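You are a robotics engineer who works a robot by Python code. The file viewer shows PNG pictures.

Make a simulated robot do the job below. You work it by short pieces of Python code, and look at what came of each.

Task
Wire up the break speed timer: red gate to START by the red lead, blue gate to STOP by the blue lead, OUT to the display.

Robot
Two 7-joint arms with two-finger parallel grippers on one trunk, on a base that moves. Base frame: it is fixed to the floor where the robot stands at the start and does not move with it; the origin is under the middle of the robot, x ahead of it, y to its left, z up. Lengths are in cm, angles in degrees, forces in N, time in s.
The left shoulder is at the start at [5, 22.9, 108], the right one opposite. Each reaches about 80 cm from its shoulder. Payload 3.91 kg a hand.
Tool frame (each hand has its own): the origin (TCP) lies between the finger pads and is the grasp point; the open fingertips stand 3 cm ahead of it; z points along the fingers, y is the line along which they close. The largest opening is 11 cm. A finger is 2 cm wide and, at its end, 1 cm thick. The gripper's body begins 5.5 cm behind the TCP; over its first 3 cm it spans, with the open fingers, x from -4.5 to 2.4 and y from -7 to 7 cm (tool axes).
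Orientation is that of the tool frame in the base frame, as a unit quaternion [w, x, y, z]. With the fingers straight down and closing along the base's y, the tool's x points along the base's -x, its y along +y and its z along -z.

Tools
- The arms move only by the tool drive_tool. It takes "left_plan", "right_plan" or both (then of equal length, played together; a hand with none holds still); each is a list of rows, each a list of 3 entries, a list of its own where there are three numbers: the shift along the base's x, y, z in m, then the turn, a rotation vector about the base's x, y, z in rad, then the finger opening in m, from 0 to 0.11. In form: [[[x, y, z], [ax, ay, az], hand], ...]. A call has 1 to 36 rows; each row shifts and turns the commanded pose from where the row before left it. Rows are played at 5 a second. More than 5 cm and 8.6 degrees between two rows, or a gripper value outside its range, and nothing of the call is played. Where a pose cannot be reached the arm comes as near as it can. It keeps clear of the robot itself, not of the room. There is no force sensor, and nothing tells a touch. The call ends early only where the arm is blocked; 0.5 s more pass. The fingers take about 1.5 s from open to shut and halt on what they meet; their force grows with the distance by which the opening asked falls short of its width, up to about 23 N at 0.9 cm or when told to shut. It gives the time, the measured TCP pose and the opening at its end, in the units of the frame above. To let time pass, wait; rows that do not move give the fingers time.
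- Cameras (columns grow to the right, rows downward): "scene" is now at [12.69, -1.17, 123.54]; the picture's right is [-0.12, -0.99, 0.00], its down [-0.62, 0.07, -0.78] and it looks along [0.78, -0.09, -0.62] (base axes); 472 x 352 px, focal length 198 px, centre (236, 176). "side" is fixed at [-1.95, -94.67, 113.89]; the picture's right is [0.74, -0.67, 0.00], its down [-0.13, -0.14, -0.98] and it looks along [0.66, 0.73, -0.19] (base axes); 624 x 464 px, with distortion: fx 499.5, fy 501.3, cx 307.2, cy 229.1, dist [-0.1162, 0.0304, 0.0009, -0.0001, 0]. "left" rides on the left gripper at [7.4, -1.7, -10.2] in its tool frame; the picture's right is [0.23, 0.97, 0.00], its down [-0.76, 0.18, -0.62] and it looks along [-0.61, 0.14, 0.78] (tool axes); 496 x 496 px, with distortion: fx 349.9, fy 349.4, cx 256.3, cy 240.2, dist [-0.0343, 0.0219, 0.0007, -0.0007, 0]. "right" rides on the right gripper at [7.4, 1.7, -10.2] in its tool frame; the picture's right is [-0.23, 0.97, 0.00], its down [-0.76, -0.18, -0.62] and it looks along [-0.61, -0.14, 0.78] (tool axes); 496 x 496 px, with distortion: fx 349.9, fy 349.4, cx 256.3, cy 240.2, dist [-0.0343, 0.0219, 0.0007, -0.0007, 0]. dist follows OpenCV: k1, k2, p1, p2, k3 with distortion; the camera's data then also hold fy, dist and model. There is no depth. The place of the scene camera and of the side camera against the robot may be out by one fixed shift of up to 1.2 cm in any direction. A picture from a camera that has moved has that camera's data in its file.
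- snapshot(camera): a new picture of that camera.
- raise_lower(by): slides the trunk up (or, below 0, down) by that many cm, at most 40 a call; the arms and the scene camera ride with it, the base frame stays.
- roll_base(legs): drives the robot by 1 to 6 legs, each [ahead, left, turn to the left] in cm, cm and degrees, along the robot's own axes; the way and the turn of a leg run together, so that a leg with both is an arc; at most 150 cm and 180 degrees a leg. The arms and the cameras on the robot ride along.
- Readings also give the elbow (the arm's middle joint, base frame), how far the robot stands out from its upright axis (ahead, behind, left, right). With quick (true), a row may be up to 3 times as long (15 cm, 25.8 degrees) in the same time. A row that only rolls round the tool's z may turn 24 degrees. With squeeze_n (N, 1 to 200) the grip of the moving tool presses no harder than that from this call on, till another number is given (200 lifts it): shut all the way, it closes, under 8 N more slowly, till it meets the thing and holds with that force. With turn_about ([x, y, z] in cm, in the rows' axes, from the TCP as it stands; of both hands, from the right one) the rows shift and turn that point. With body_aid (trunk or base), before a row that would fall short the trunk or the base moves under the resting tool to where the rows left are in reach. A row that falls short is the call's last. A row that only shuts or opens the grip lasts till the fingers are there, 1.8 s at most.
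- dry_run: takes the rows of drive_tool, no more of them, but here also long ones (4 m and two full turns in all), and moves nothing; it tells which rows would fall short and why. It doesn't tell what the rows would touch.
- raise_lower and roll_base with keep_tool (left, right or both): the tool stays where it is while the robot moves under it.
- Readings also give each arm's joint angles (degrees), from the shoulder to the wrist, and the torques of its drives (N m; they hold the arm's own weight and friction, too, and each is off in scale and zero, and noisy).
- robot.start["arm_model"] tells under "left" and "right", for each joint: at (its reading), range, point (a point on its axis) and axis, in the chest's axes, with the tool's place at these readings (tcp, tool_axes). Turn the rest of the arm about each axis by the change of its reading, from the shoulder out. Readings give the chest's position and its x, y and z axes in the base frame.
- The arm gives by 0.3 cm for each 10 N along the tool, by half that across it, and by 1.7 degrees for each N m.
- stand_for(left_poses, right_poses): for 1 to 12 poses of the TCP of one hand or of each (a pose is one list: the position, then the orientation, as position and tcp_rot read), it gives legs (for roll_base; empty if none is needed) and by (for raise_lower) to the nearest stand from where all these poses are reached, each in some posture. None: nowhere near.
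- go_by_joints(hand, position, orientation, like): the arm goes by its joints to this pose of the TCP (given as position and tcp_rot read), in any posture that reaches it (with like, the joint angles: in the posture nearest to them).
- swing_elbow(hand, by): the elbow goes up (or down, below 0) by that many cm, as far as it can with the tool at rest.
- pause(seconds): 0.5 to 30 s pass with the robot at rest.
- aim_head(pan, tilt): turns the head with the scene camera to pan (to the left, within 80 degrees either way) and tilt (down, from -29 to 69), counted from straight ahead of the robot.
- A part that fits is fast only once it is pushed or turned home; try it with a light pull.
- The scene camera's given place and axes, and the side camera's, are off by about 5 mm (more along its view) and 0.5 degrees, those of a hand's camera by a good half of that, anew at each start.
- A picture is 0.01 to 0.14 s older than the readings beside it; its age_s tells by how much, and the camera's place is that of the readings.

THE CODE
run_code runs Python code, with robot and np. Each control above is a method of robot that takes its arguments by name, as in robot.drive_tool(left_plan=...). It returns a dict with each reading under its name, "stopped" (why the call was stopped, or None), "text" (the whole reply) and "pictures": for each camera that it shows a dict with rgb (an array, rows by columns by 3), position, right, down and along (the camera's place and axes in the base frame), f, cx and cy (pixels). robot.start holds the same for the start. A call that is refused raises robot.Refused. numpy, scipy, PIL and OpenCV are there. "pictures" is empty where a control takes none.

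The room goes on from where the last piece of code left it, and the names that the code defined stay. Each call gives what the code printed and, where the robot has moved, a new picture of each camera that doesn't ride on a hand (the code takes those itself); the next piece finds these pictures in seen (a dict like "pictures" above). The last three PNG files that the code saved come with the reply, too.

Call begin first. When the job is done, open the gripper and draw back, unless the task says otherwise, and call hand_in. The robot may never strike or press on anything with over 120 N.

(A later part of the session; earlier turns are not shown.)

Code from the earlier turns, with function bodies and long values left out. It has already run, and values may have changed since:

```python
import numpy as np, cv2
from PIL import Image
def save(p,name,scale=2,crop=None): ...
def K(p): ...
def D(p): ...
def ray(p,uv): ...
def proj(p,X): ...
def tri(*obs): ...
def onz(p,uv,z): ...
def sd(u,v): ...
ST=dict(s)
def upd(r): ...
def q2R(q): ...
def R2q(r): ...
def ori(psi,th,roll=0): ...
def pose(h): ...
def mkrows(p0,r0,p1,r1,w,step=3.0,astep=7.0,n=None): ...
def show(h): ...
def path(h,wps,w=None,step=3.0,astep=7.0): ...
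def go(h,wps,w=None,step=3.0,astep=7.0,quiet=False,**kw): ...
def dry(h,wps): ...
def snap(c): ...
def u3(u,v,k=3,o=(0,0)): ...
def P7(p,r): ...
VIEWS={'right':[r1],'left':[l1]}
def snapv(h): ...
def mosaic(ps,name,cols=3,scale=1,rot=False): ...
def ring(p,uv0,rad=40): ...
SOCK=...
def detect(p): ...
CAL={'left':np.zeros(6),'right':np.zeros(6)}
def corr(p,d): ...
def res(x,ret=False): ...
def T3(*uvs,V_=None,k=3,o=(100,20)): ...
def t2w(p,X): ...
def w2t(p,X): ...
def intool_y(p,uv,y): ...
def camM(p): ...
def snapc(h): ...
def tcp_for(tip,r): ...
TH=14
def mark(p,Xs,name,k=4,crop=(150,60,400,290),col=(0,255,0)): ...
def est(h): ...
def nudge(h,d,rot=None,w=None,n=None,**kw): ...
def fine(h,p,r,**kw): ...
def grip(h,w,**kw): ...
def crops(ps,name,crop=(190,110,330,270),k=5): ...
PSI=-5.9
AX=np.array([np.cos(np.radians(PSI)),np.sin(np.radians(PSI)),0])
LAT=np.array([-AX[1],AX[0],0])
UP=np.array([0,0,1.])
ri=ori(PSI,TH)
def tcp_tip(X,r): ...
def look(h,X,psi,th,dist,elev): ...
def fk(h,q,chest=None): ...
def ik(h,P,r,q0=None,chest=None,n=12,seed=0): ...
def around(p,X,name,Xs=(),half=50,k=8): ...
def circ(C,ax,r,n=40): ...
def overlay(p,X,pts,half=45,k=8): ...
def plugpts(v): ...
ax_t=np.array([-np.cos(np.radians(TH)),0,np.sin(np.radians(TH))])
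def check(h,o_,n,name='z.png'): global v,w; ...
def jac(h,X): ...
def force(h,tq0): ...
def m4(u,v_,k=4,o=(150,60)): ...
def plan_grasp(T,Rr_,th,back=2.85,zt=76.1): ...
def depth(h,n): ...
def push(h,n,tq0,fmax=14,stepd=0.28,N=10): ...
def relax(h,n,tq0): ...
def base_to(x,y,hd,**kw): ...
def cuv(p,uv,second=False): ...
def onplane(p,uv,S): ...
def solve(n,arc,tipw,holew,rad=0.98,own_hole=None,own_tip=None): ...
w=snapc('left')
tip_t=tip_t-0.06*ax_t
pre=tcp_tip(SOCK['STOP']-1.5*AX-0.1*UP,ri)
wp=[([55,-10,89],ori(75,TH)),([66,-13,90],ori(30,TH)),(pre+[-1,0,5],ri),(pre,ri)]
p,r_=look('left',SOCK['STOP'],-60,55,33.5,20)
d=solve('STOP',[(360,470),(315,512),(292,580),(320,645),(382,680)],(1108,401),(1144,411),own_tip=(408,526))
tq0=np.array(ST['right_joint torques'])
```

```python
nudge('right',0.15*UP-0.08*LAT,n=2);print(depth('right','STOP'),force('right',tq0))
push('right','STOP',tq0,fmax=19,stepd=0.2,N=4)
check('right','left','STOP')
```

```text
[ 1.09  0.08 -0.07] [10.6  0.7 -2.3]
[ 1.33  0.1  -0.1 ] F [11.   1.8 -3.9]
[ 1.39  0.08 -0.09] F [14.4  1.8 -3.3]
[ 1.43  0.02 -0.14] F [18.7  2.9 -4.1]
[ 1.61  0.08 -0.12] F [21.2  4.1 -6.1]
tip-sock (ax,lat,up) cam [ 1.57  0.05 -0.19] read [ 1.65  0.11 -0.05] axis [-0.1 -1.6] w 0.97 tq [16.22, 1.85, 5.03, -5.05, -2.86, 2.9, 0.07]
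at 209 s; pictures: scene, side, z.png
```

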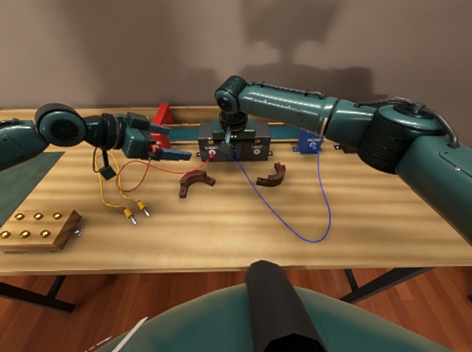

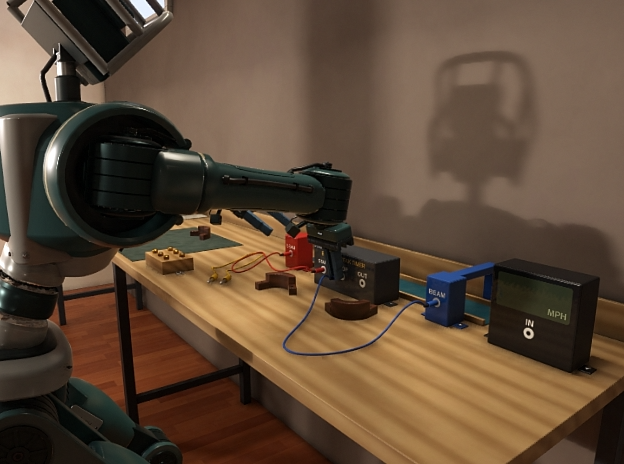

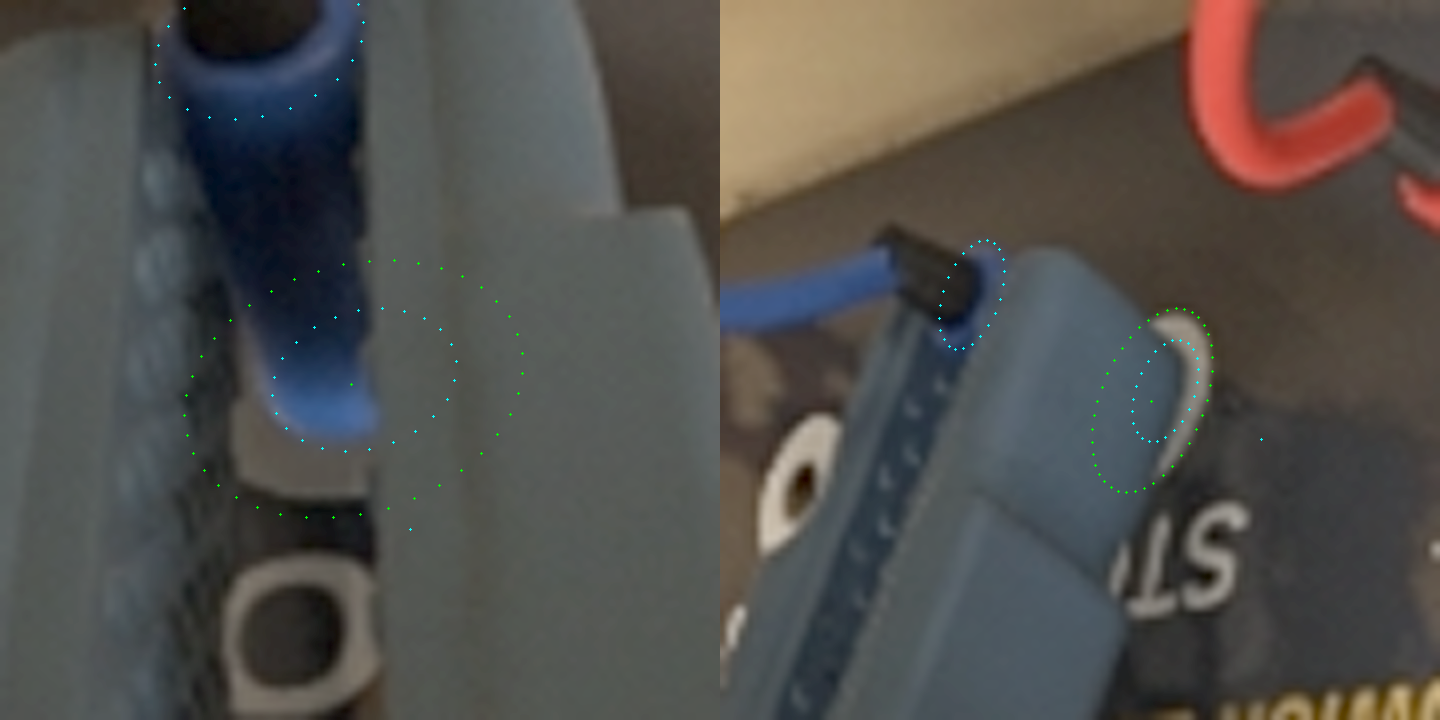

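```python
relax('right','STOP',tq0)
grip('right',0.034)
nudge('right',-0.8*AX+7*UP,n=7)
w=snapc('left');v=snapc('right')
def seat(p,n,L=2.6,r=0.55):
    S=SOCK[n];return overlay(p,S-1.5*AX,[(circ(S,AX,0.98),(0,255,0)),(np.vstack([circ(S,AX,r,24),circ(S-L*AX,AX,r,24)]),(0,255,255))])
Image.fromarray(np.hstack([seat(v,'STOP'),seat(w,'STOP')])).save('z.png');save(snap('scene'),'s.png',3)
```

```text
relax [ 1.67  0.11 -0.03] F [11.2  2.1 -3.3]
relax [1.53 0.03 0.01] F [ 1.3  0.2 -1.2]
width 3.35
at 213 s; pictures: scene, side, z.png, s.png
```

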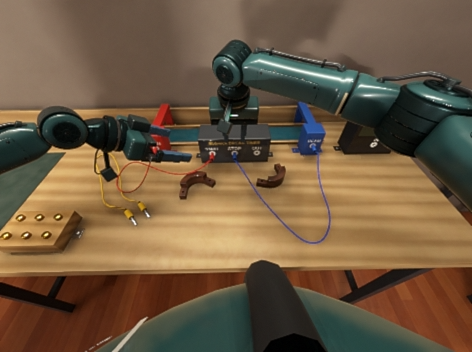

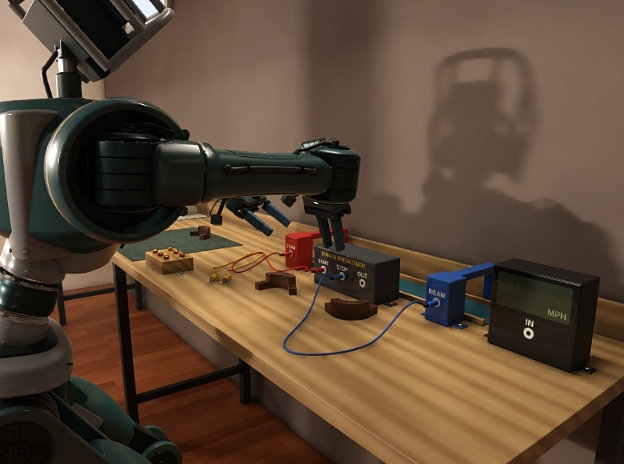

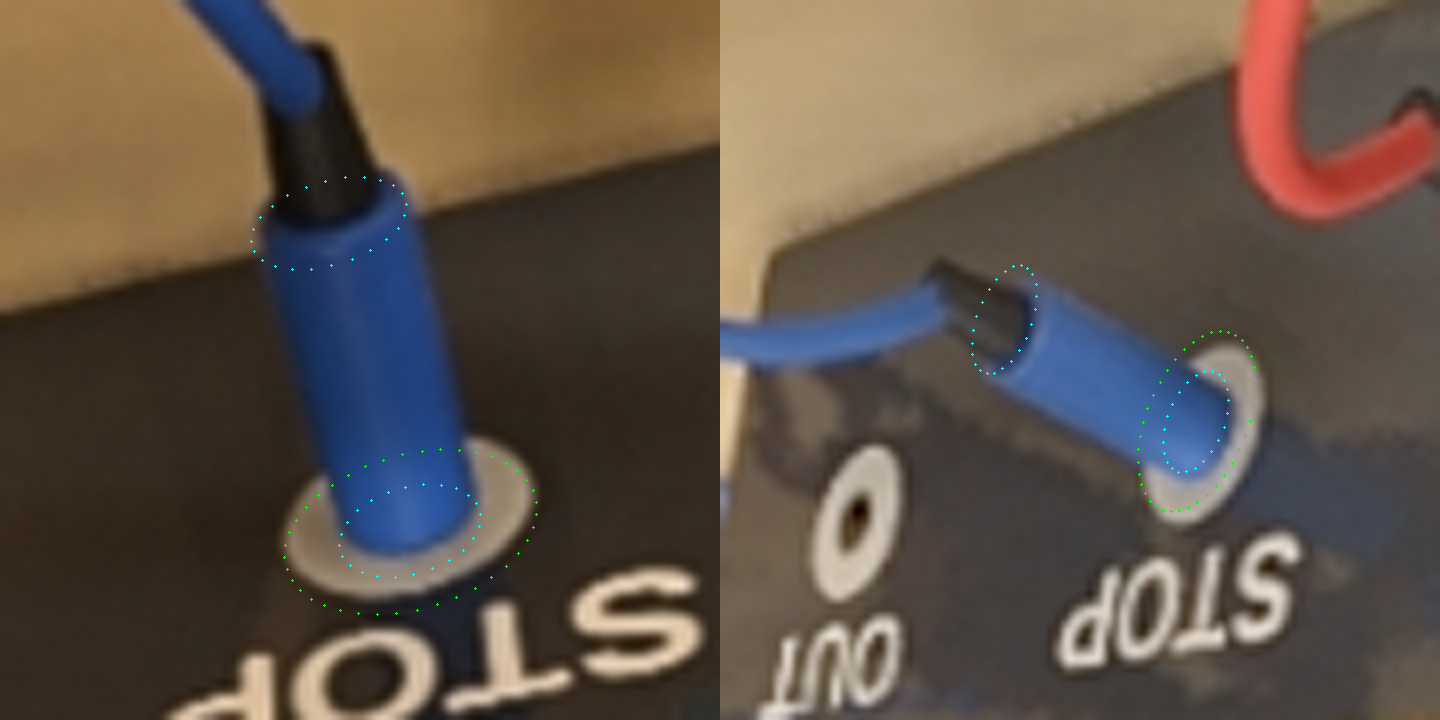

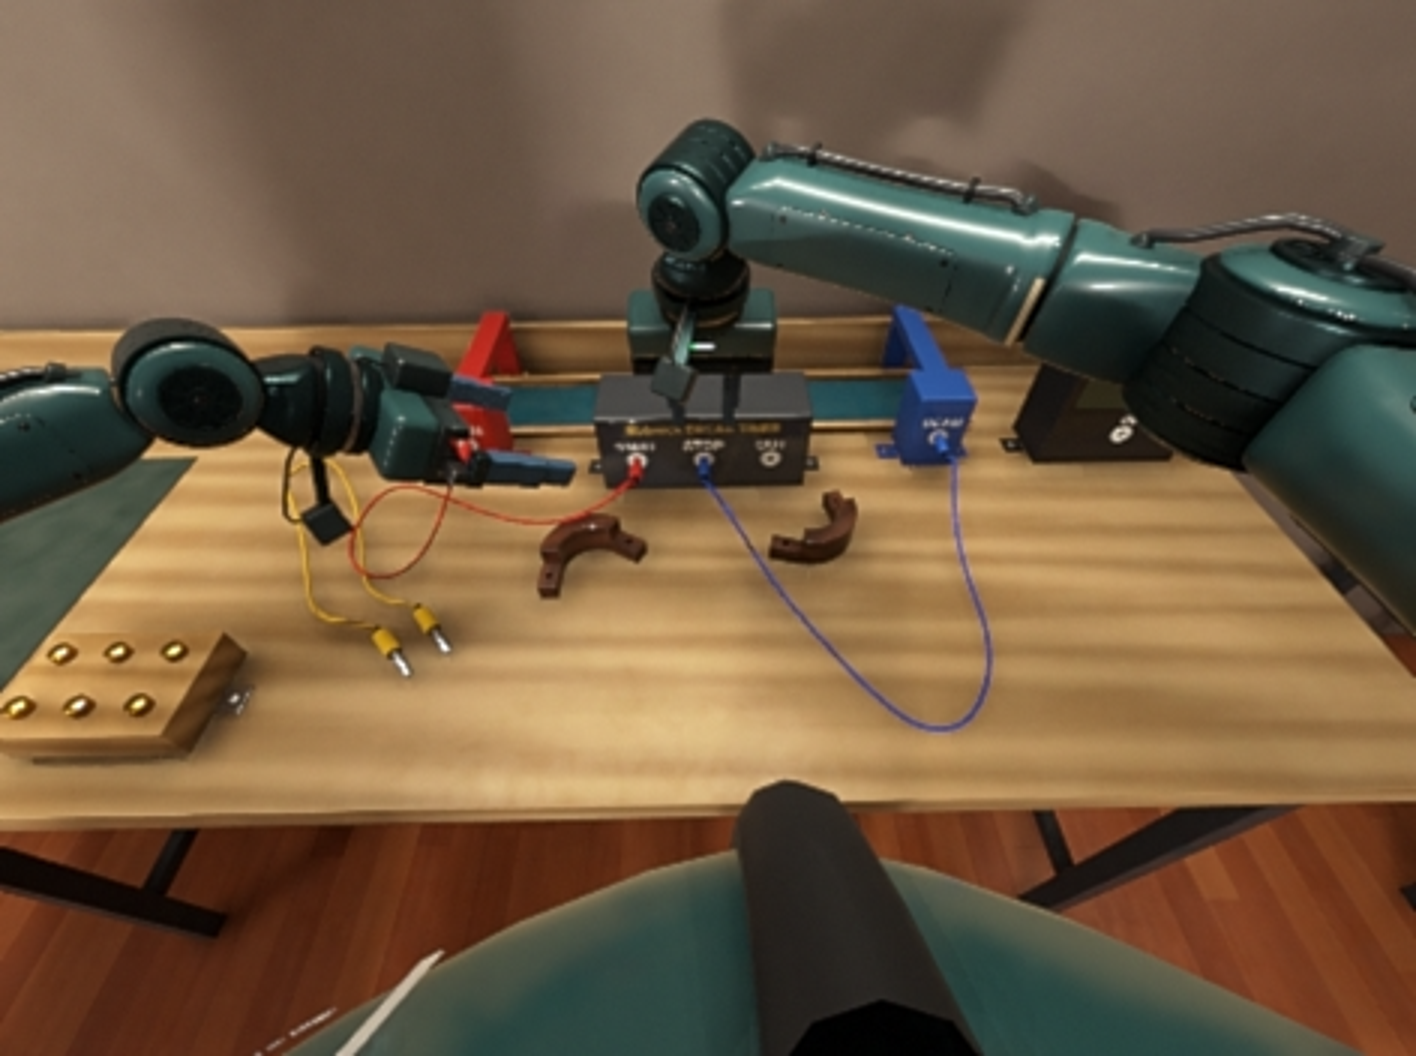

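```python
go('right',[([70,-22,97],ori(10,25)),([66,-42,98],ori(40,40))],w=0.11)
L=[([70,14,96],ori(-90,30)),([66,14,86],ori(-100,22)),([67,15.5,86.5],ori(-140,20)),([68,13,87],ori(-170,18))]
dry('left',L+[([66,11.5,79.4],ori(-140,16)),([64,15,79.2],ori(-140,27))])
go('left',[L[0]],w=0.07)
V=[]
for p,o_ in L[1:]:
    go('left',[(p,o_)]);V.append(snapc('left'))
for i,v in enumerate(V): save(v,f'v{i}.png',3,(100,20,420,300))
```

```text
right [ 66.09 -41.9   97.79] psi 40.1 tilt 40.1 yz 0.1 w 10.94 q [76.8, 72.6, -66.9, 110.8, 96.6, -61.5, -10.0] elb [30.36, -63.56, 106.58] t 216.2
every row is in reach
left [69.91 14.04 96.07] psi -89.9 tilt 30.1 yz -0.3 w 7.0 q [74.6, 66.3, -62.7, 95.8, 109.8, -86.4, -53.8] elb [44.6, 38.35, 105.63] t 217.8
left [66.07 13.95 86.02] psi -99.8 tilt 22.1 yz 0.1 w 7.0 q [69.6, 69.2, -72.7, 104.2, 101.9, -78.9, -61.4] elb [43.04, 38.92, 103.72] t 219.1
left [67.17 15.68 86.33] psi -140.5 tilt 19.8 yz -0.0 w 7.0 q [72.0, 60.4, -72.2, 92.6, 100.7, -96.8, -101.9] elb [47.15, 36.25, 103.16] t 220.7
left [67.93 13.04 87.02] psi -169.9 tilt 17.9 yz 0.1 w 7.0 q [75.2, 51.9, -74.4, 89.8, 95.7, -104.3, -124.8] elb [50.3, 32.7, 103.19] t 222.2
at 222 s; pictures: scene, side, v0.png, v1.png, v2.png
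```

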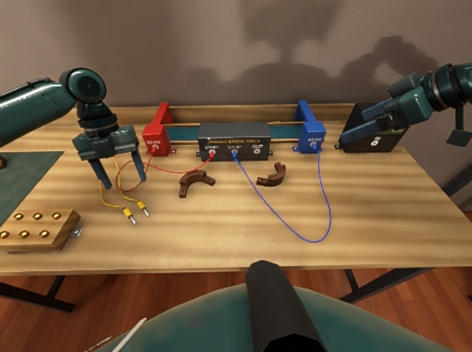

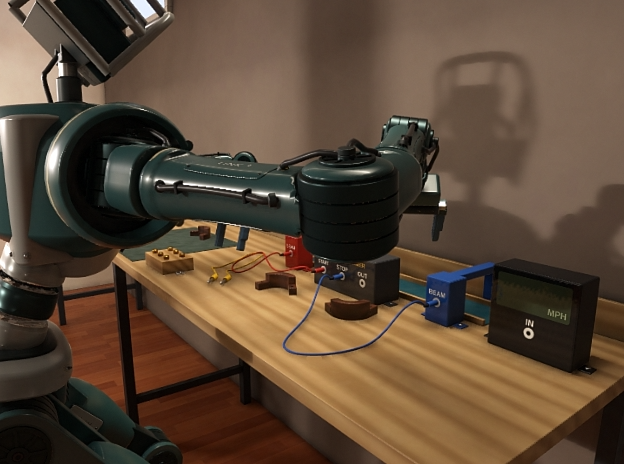

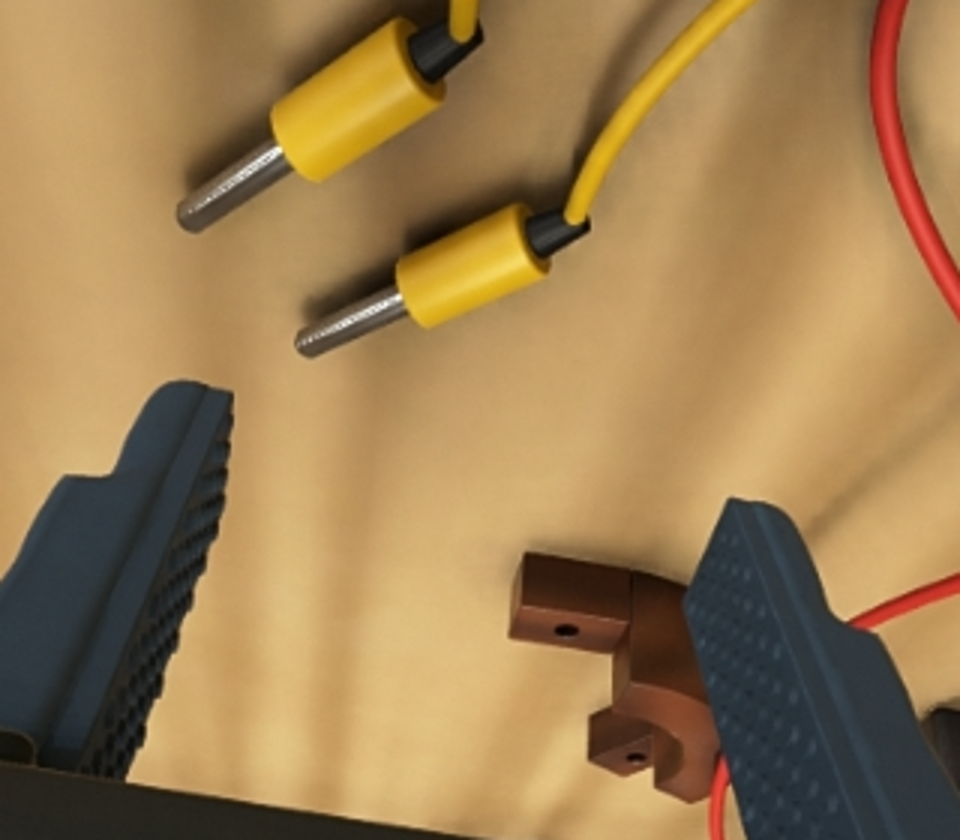

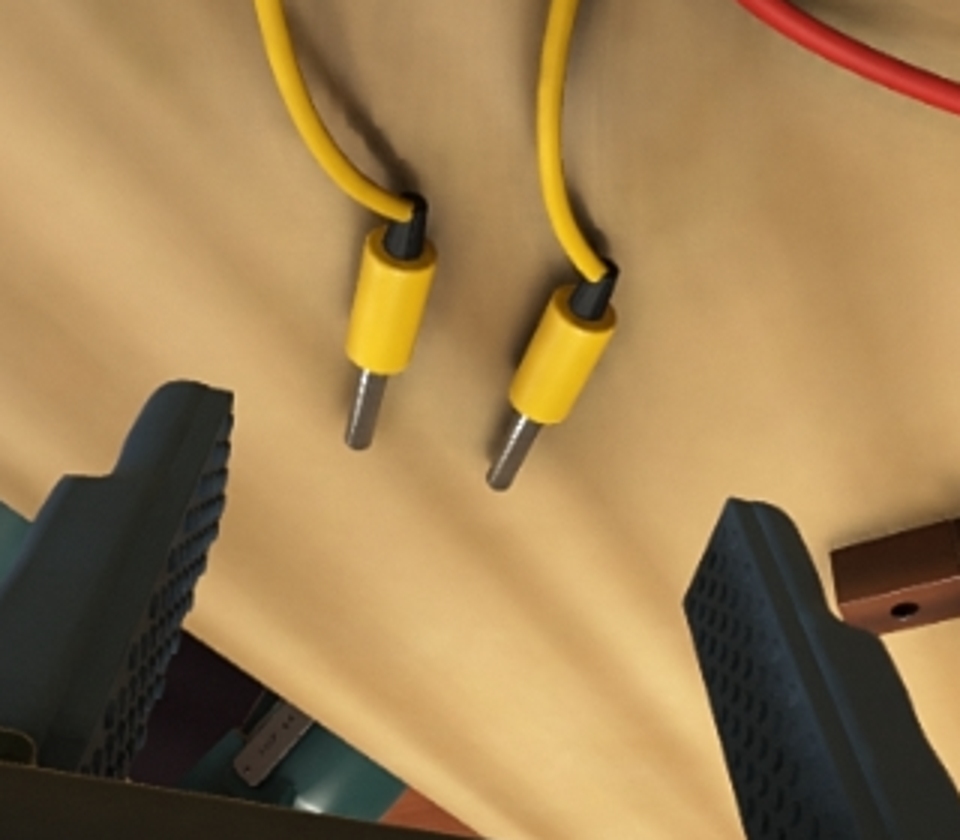

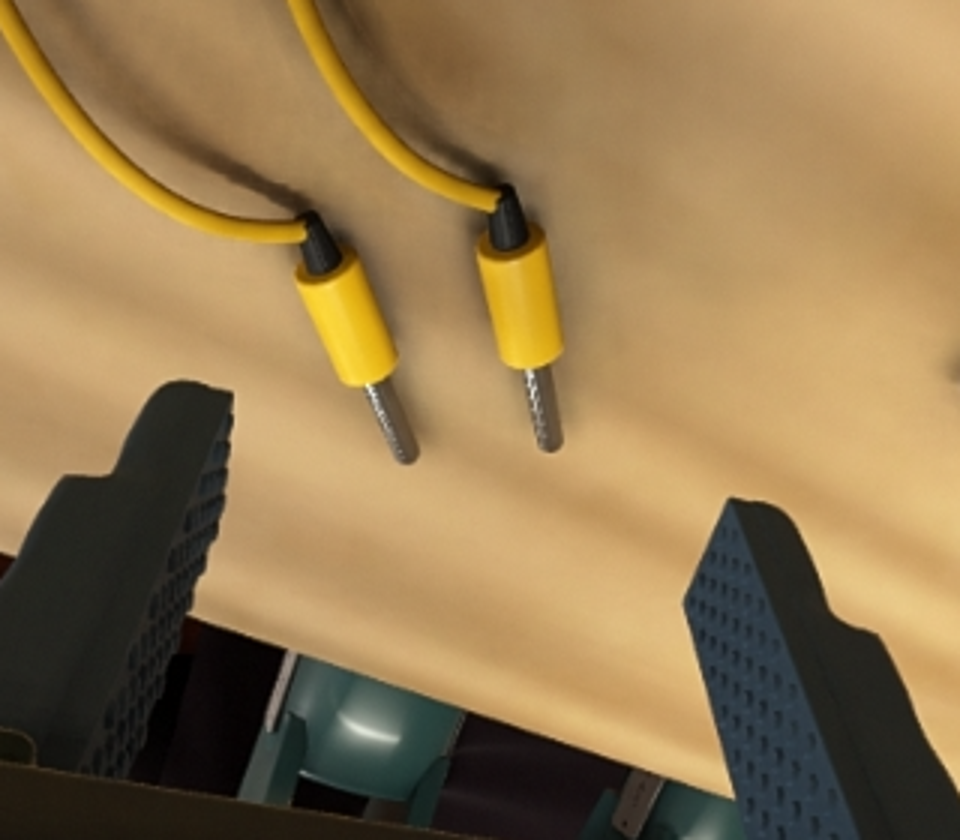

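```python
y2T=T3((304,346),(498,481),(551,443));y2R=T3((535,238),(586,309),(511,241));y2F=T3((417,293),(538,401),(532,347));print(y2T,y2F,y2R)
y1T=T3((188,218),(358,441),(407,455));y1R=T3((420,58),(402,248),(326,264));y1F=T3((298,143),(377,353),(368,364));print(y1T,y1F,y1R)
for a,b_,c in((y2T,y2F,y2R),(y1T,y1F,y1R)): print(np.linalg.norm(a[0]-b_[0]),np.linalg.norm(b_[0]-c[0]),np.degrees(np.arctan2(*(a[0]-c[0])[1::-1])))
print('dia',72/3*((y2R[0]-V[2]['position'])@V[2]['along'])/350,'pin',27/3*((y2T[0]-V[2]['position'])@V[2]['along'])/350)
vs=[corr(p,CAL['right']) for p in VIEWS['right'][-2:]]
def mm(u,v_,i): return ((u-446.4*i)/.9,v_/.9)
for a,b_ in [((1188,5),(1681,13)),((1032,88),(1494,70)),((1046,239),(1509,236))]:
    print(tri((vs[0],mm(*a,2)),(vs[1],mm(*b_,3))))
print(onz(vs[1],mm(1681,13,3),76),onz(vs[1],mm(1494,70,3),76),onz(vs[0],mm(1188,5,2),76),onz(vs[0],mm(1032,88,2),76))
```

```text
(array([61.67,  9.29, 76.7 ]), [0.08, 0.02, 0.07]) (array([64.02, 10.92, 76.7 ]), [0.05, 0.02, 0.06]) (array([66.19, 12.39, 76.67]), [0.03, 0.02, 0.04])
(array([59.79, 12.24, 76.73]), [0.07, 0.02, 0.06]) (array([62.  , 13.96, 76.71]), [0.07, 0.02, 0.09]) (array([64.07, 15.54, 76.62]), [0.05, 0.01, 0.05])
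2.859965034751295 2.6212020143438024 -145.5560841409494
2.800517809263138 2.605647712182129 -142.36676925816988
dia 1.39477082092761 pin 0.6361233050357606
(array([ 79.54, -53.05,  75.98]), [0.02, 0.02])
(array([ 78.12, -68.97,  75.68]), [0.09, 0.09])
(array([ 78.31, -69.12,  90.67]), [0.06, 0.06])
[ 79.55 -53.06  76.  ] [ 77.9  -68.82  76.  ] [ 79.49 -53.04  76.  ] [ 77.7  -68.54  76.  ]
at 222 s; pictures: none, as the robot has not moved
```

```python
PL=dict(pin=2.9,body=2.6,r=0.7);TH=16
ax_t=np.array([-np.cos(np.radians(TH)),0,np.sin(np.radians(TH))]);ri=ori(PSI,TH)
T=np.array([61.63,9.26,76.7]);Rr_=np.array([66.19,12.39,76.7])
G,rg=plan_grasp(T,Rr_,TH,zt=76.0,back=4.3)
go('left',[(G+[0,0,3],rg)],w=0.03,step=2)
v=fine('left',G+[0,0,0.8],rg);mark(v,[T,Rr_],'v0.png');v=fine('left',G,rg);mark(v,[T,Rr_],'v.png')
```

```text
psi -145.5341593990822 fingertip [65.18 11.69 76.38]
left [65.71 12.12 82.3 ] psi -145.2 tilt 16.2 yz -0.1 w 2.97 q [67.5, 57.1, -73.7, 97.9, 93.7, -91.7, -99.6] elb [47.7, 35.07, 101.62] t 223.3
at [66.04 12.02 79.96] err [ 0.18 -0.15 -0.1 ] [-0.2 -0.2 -0.4] tq [13.23, 2.11, 5.89, 1.94, 0.19, 0.02, -0.01]
at [65.85 12.26 79.39] err [-0.01  0.1   0.13] [ 0.3 -0.4  0.2] tq [13.63, 2.25, 5.98, 1.83, 0.27, -0.09, 0.0]
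at 226 s; pictures: scene, side, v0.png, v.png
```

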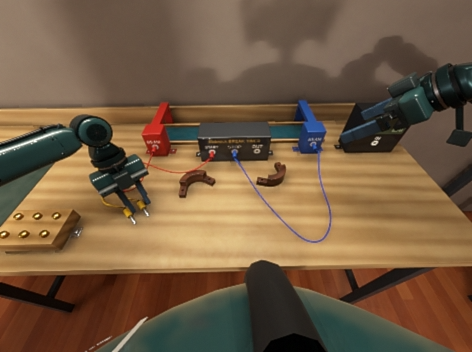

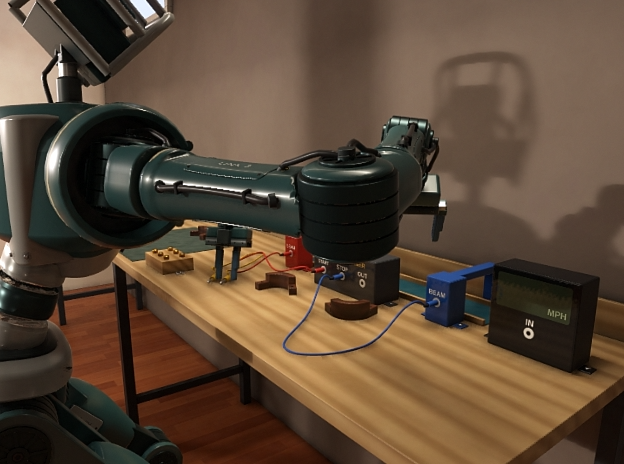

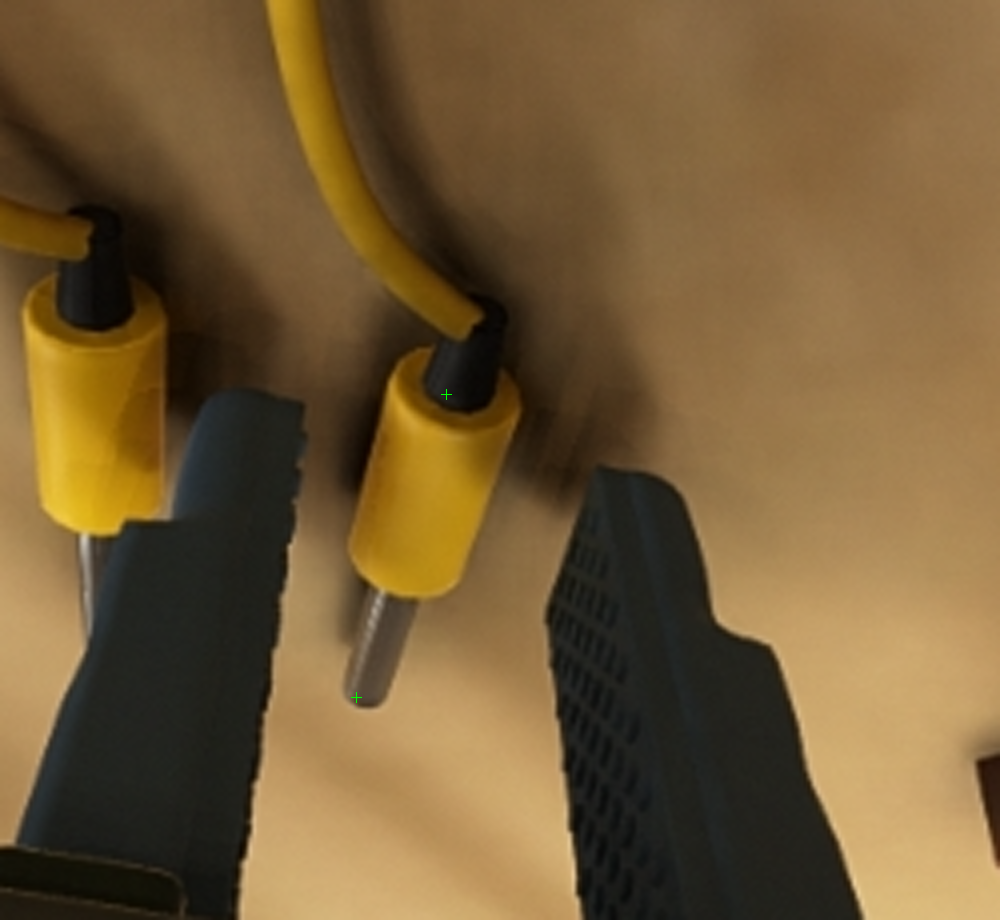

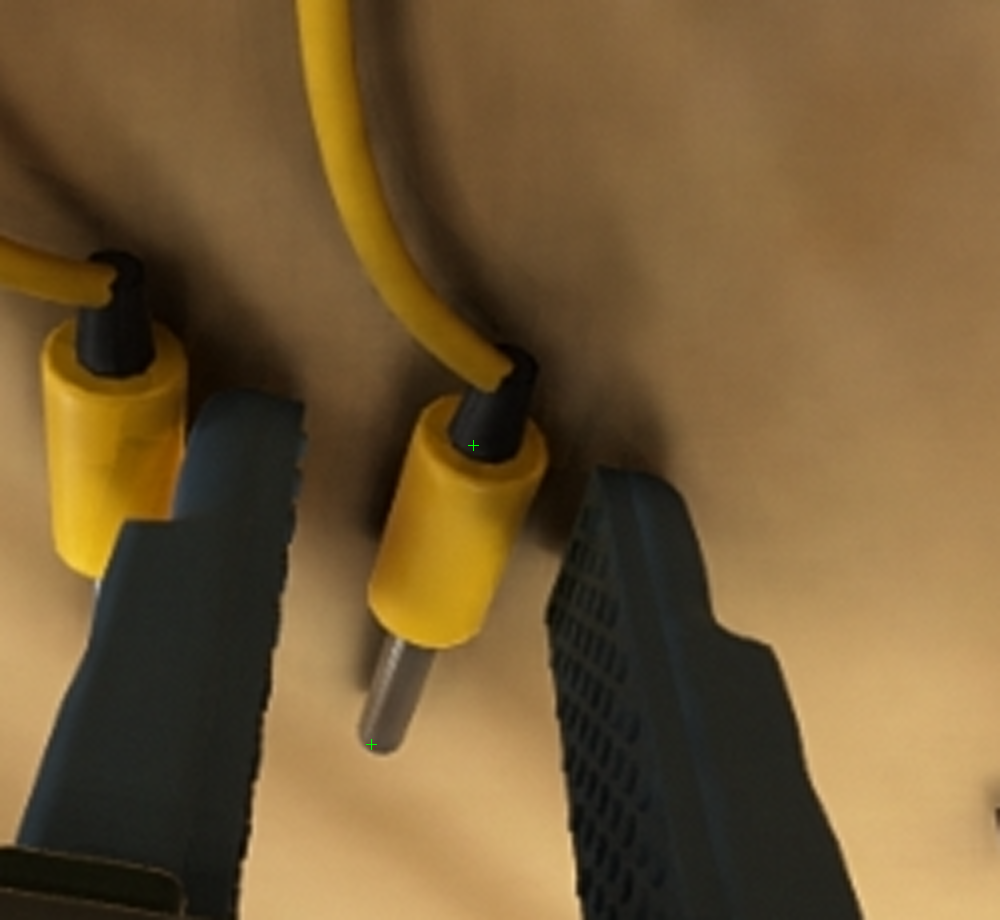

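```python
T=onz(v,m4(381,740),76.7);print(T)
nudge('left',rg.apply([0,0.25,0])+[0,0,-0.08],n=1);Pm,_,v=est('left')
grip('left',0.02);grip('left',0.0)
g0=snapc('left')
tip_t=g0['tool'][1].inv().apply(T-(g0['tool'][0]+g0['read'][0]+2*Pm)/4);print(tip_t);tip_t[1]=-0.08
nudge('left',[0,-0.5,3],n=4);g1=snapc('left')
Image.fromarray(np.hstack([overlay(g,t2w(g,tip_t-3*ax_t),[(plugpts(g),(0,255,255))],half=60,k=6) for g in (g0,g1)])).save('v.png')
wp=[([60,4,83],ori(-125,TH)),([58,-7,84],ori(-90,TH))]
dry('left',wp+[([62,-17,87],ori(-45,TH)),(tcp_tip(SOCK['OUT']-1.5*AX,ri),ri),(tcp_tip(SOCK['OUT']+3.5*AX,ri),ri)])
go('left',wp,step=1.2,astep=4);save(snap('scene'),'s.png',4,(0,90,360,290))
```

```text
[61.79  9.24 76.7 ]
width 2.02
width 1.24
[-4.24014948 -0.0511934   3.81900058]
every row is in reach
left [57.84 -6.93 84.  ] psi -90.3 tilt 16.1 yz 0.0 w 1.24 q [66.9, 39.6, -76.2, 120.7, 75.9, -81.7, -6.2] elb [53.15, 28.01, 98.78] t 233.1
at 233 s; pictures: scene, side, v.png, s.png
```

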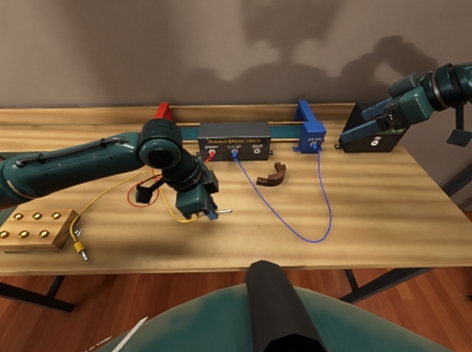

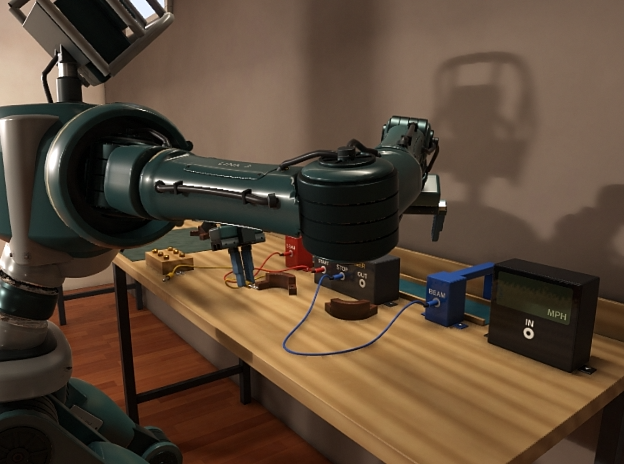

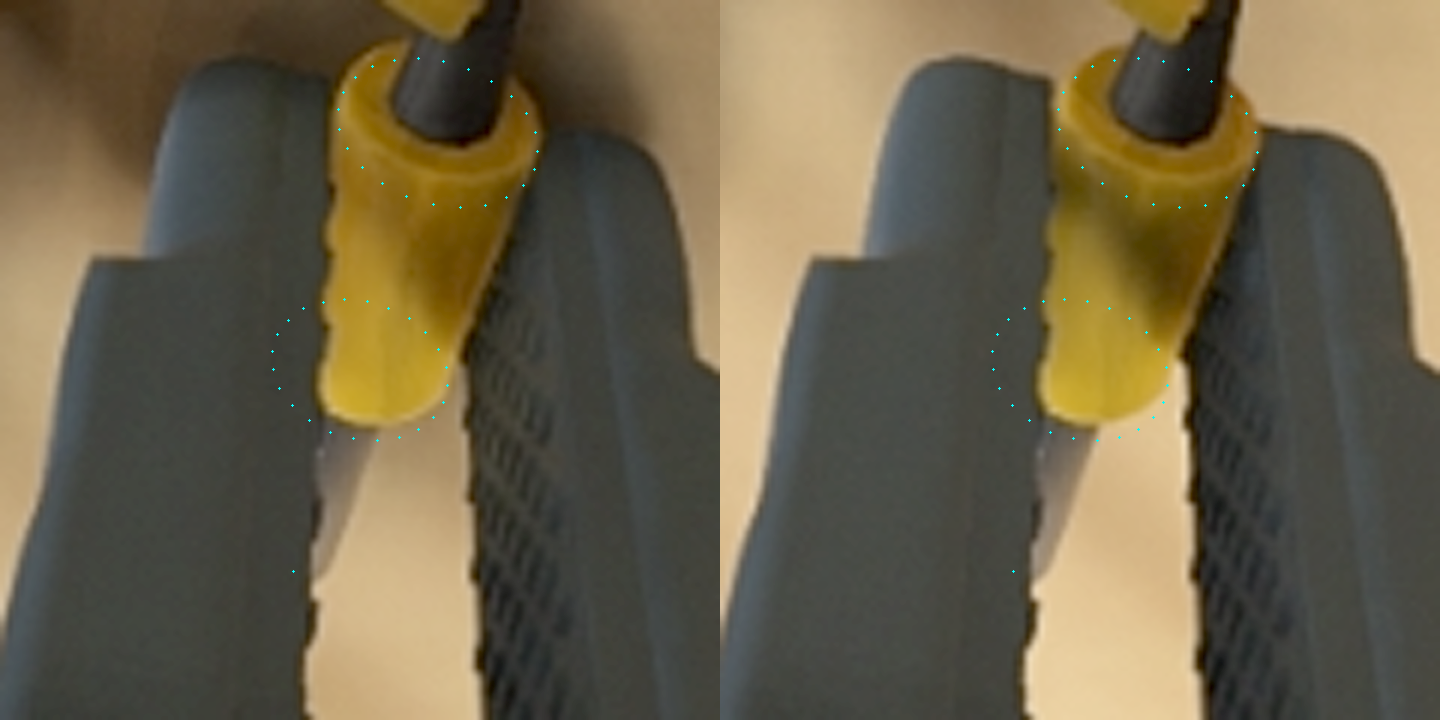

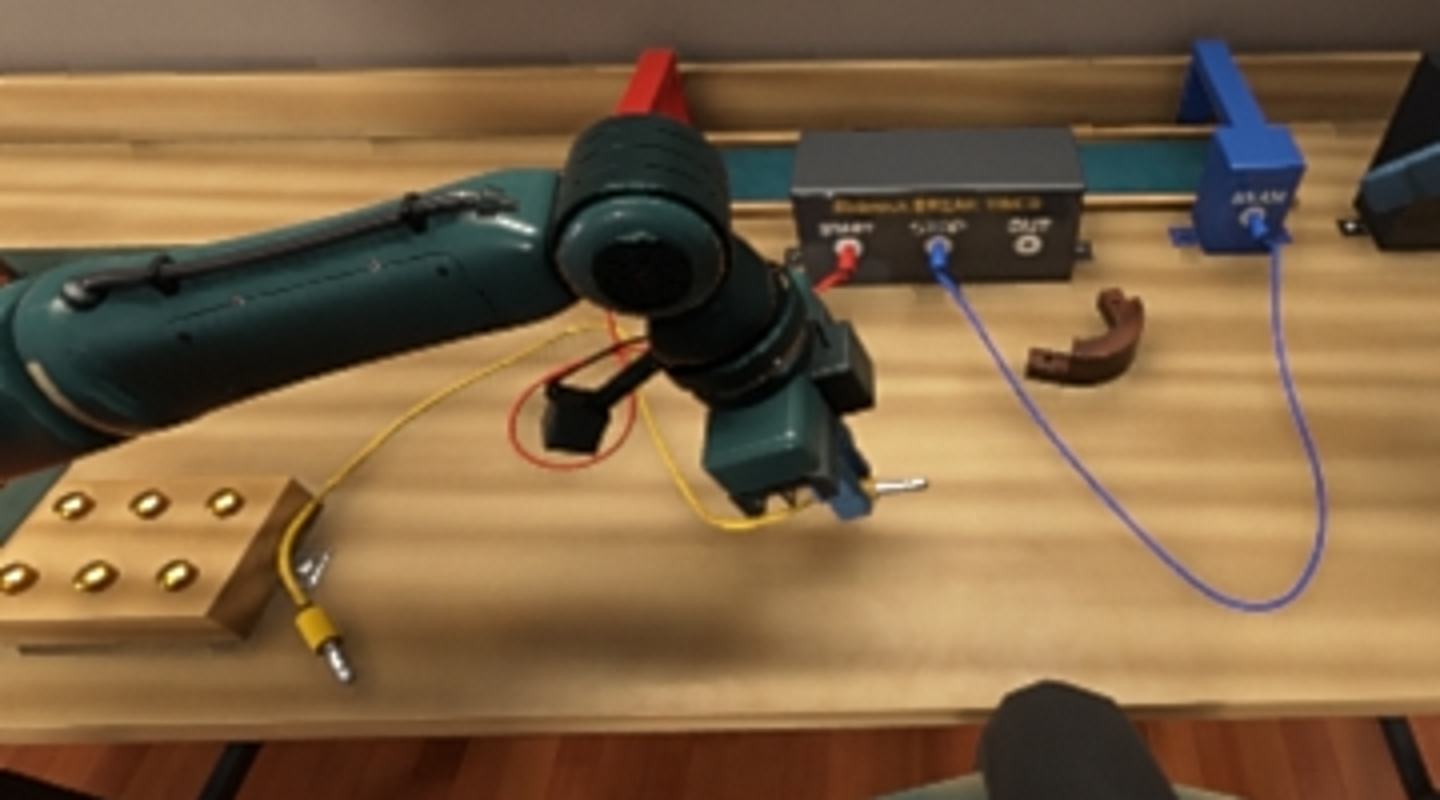

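```python
sc=snap('scene');print(onz(sc,u3(316,625,4,(0,90)),76.7),onz(sc,u3(345,678,4,(0,90)),76.7),onz(sc,u3(345,722,4,(0,90)),76.0),onz(sc,u3(590,328,4,(0,90)),76.3))
save(snap('side'),'s.png',6,(130,220,370,340))
wp=[([70,-28,99],ori(70,45)),([74,-16,99],ori(95,30))]
dry('right',wp);go('right',wp)
w=snapc('right');save(w['rgb'][::-1,::-1],'w.png',2.5,(0,180,496,496));save(snapc('left'),'v.png')
```

```text
[55.01 23.23 76.7 ] [51.64 20.34 76.7 ] [49.46 19.9  76.  ] [78.2  11.98 76.3 ]
every row is in reach
right [ 74.04 -15.88  98.8 ] psi 95.1 tilt 29.6 yz 0.2 w 10.94 q [88.9, 16.3, -73.5, 66.6, 105.5, -85.7, -50.2] elb [52.01, -43.42, 108.25] t 235.6
at 236 s; pictures: scene, side, s.png, w.png, v.png
```

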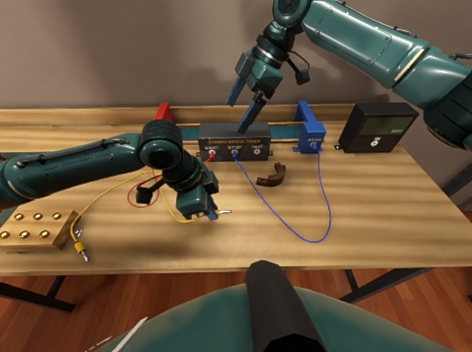

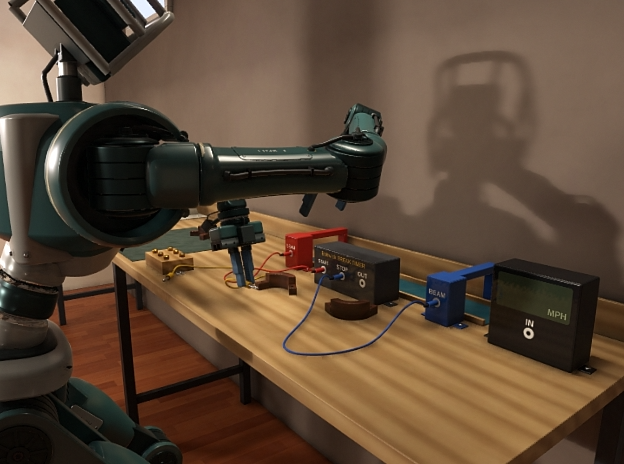

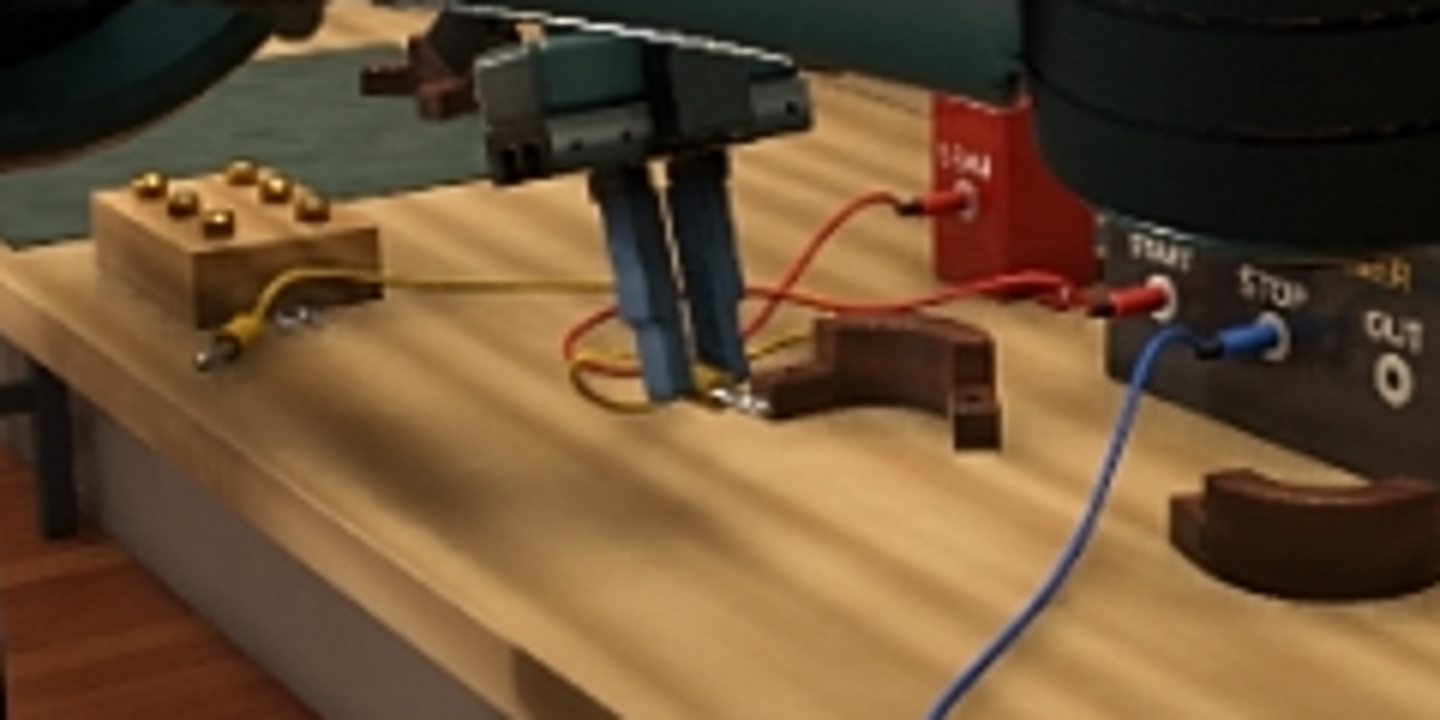

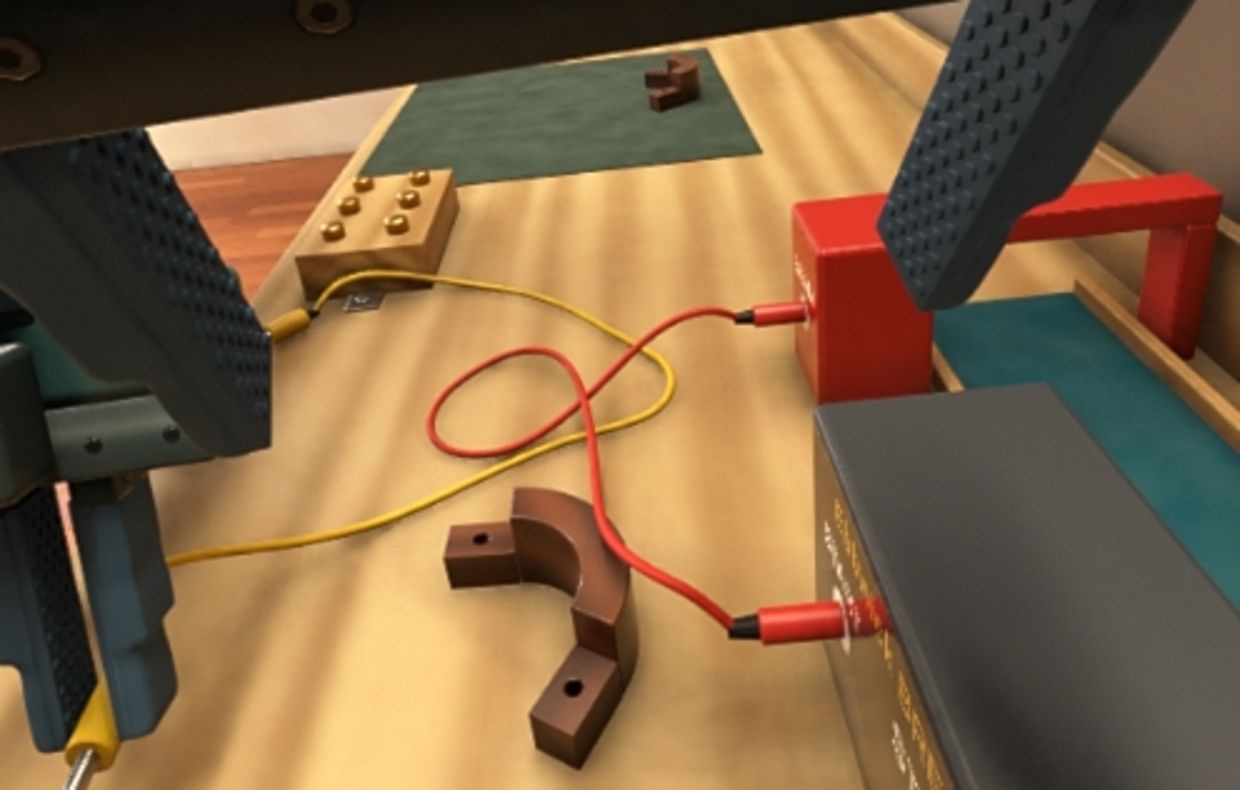

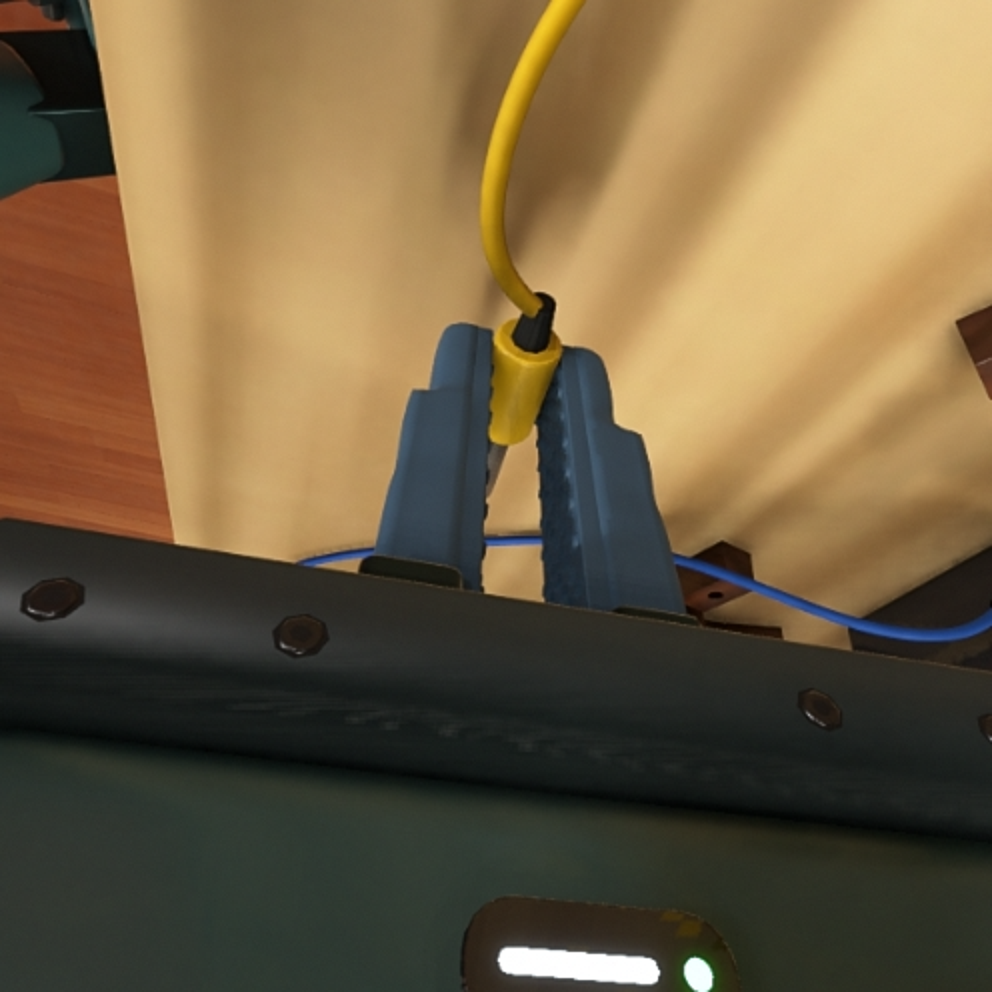

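```python
p,r_=look('right',SOCK['OUT'],52,55,34,20);print(p)
go('right',[([70,-32,99],ori(60,45)),(p+[0,-6,5],r_)])
go('left',[([57,-15,85],ori(-70,TH)),([58,-22,86],ori(-50,TH))],step=1.0,astep=3)
save(snap('side'),'s.png',5,(130,220,420,380));save(snap('scene'),'s2.png',4,(0,90,360,290))
```

```text
[ 68.62125387 -38.25416442  92.20417268]
right [ 68.55 -44.2   97.25] psi 51.5 tilt 55.0 yz -0.1 w 10.94 q [65.2, 72.8, -60.4, 98.5, 119.3, -52.7, -44.8] elb [29.72, -63.42, 104.98] t 238.3
left [ 58.17 -22.17  85.86] psi -49.8 tilt 16.2 yz 0.3 w 1.24 q [69.1, 7.8, -77.9, 104.2, 59.3, -92.6, 46.9] elb [56.85, 11.36, 97.75] t 242.2
at 242 s; pictures: scene, side, s.png, s2.png
```

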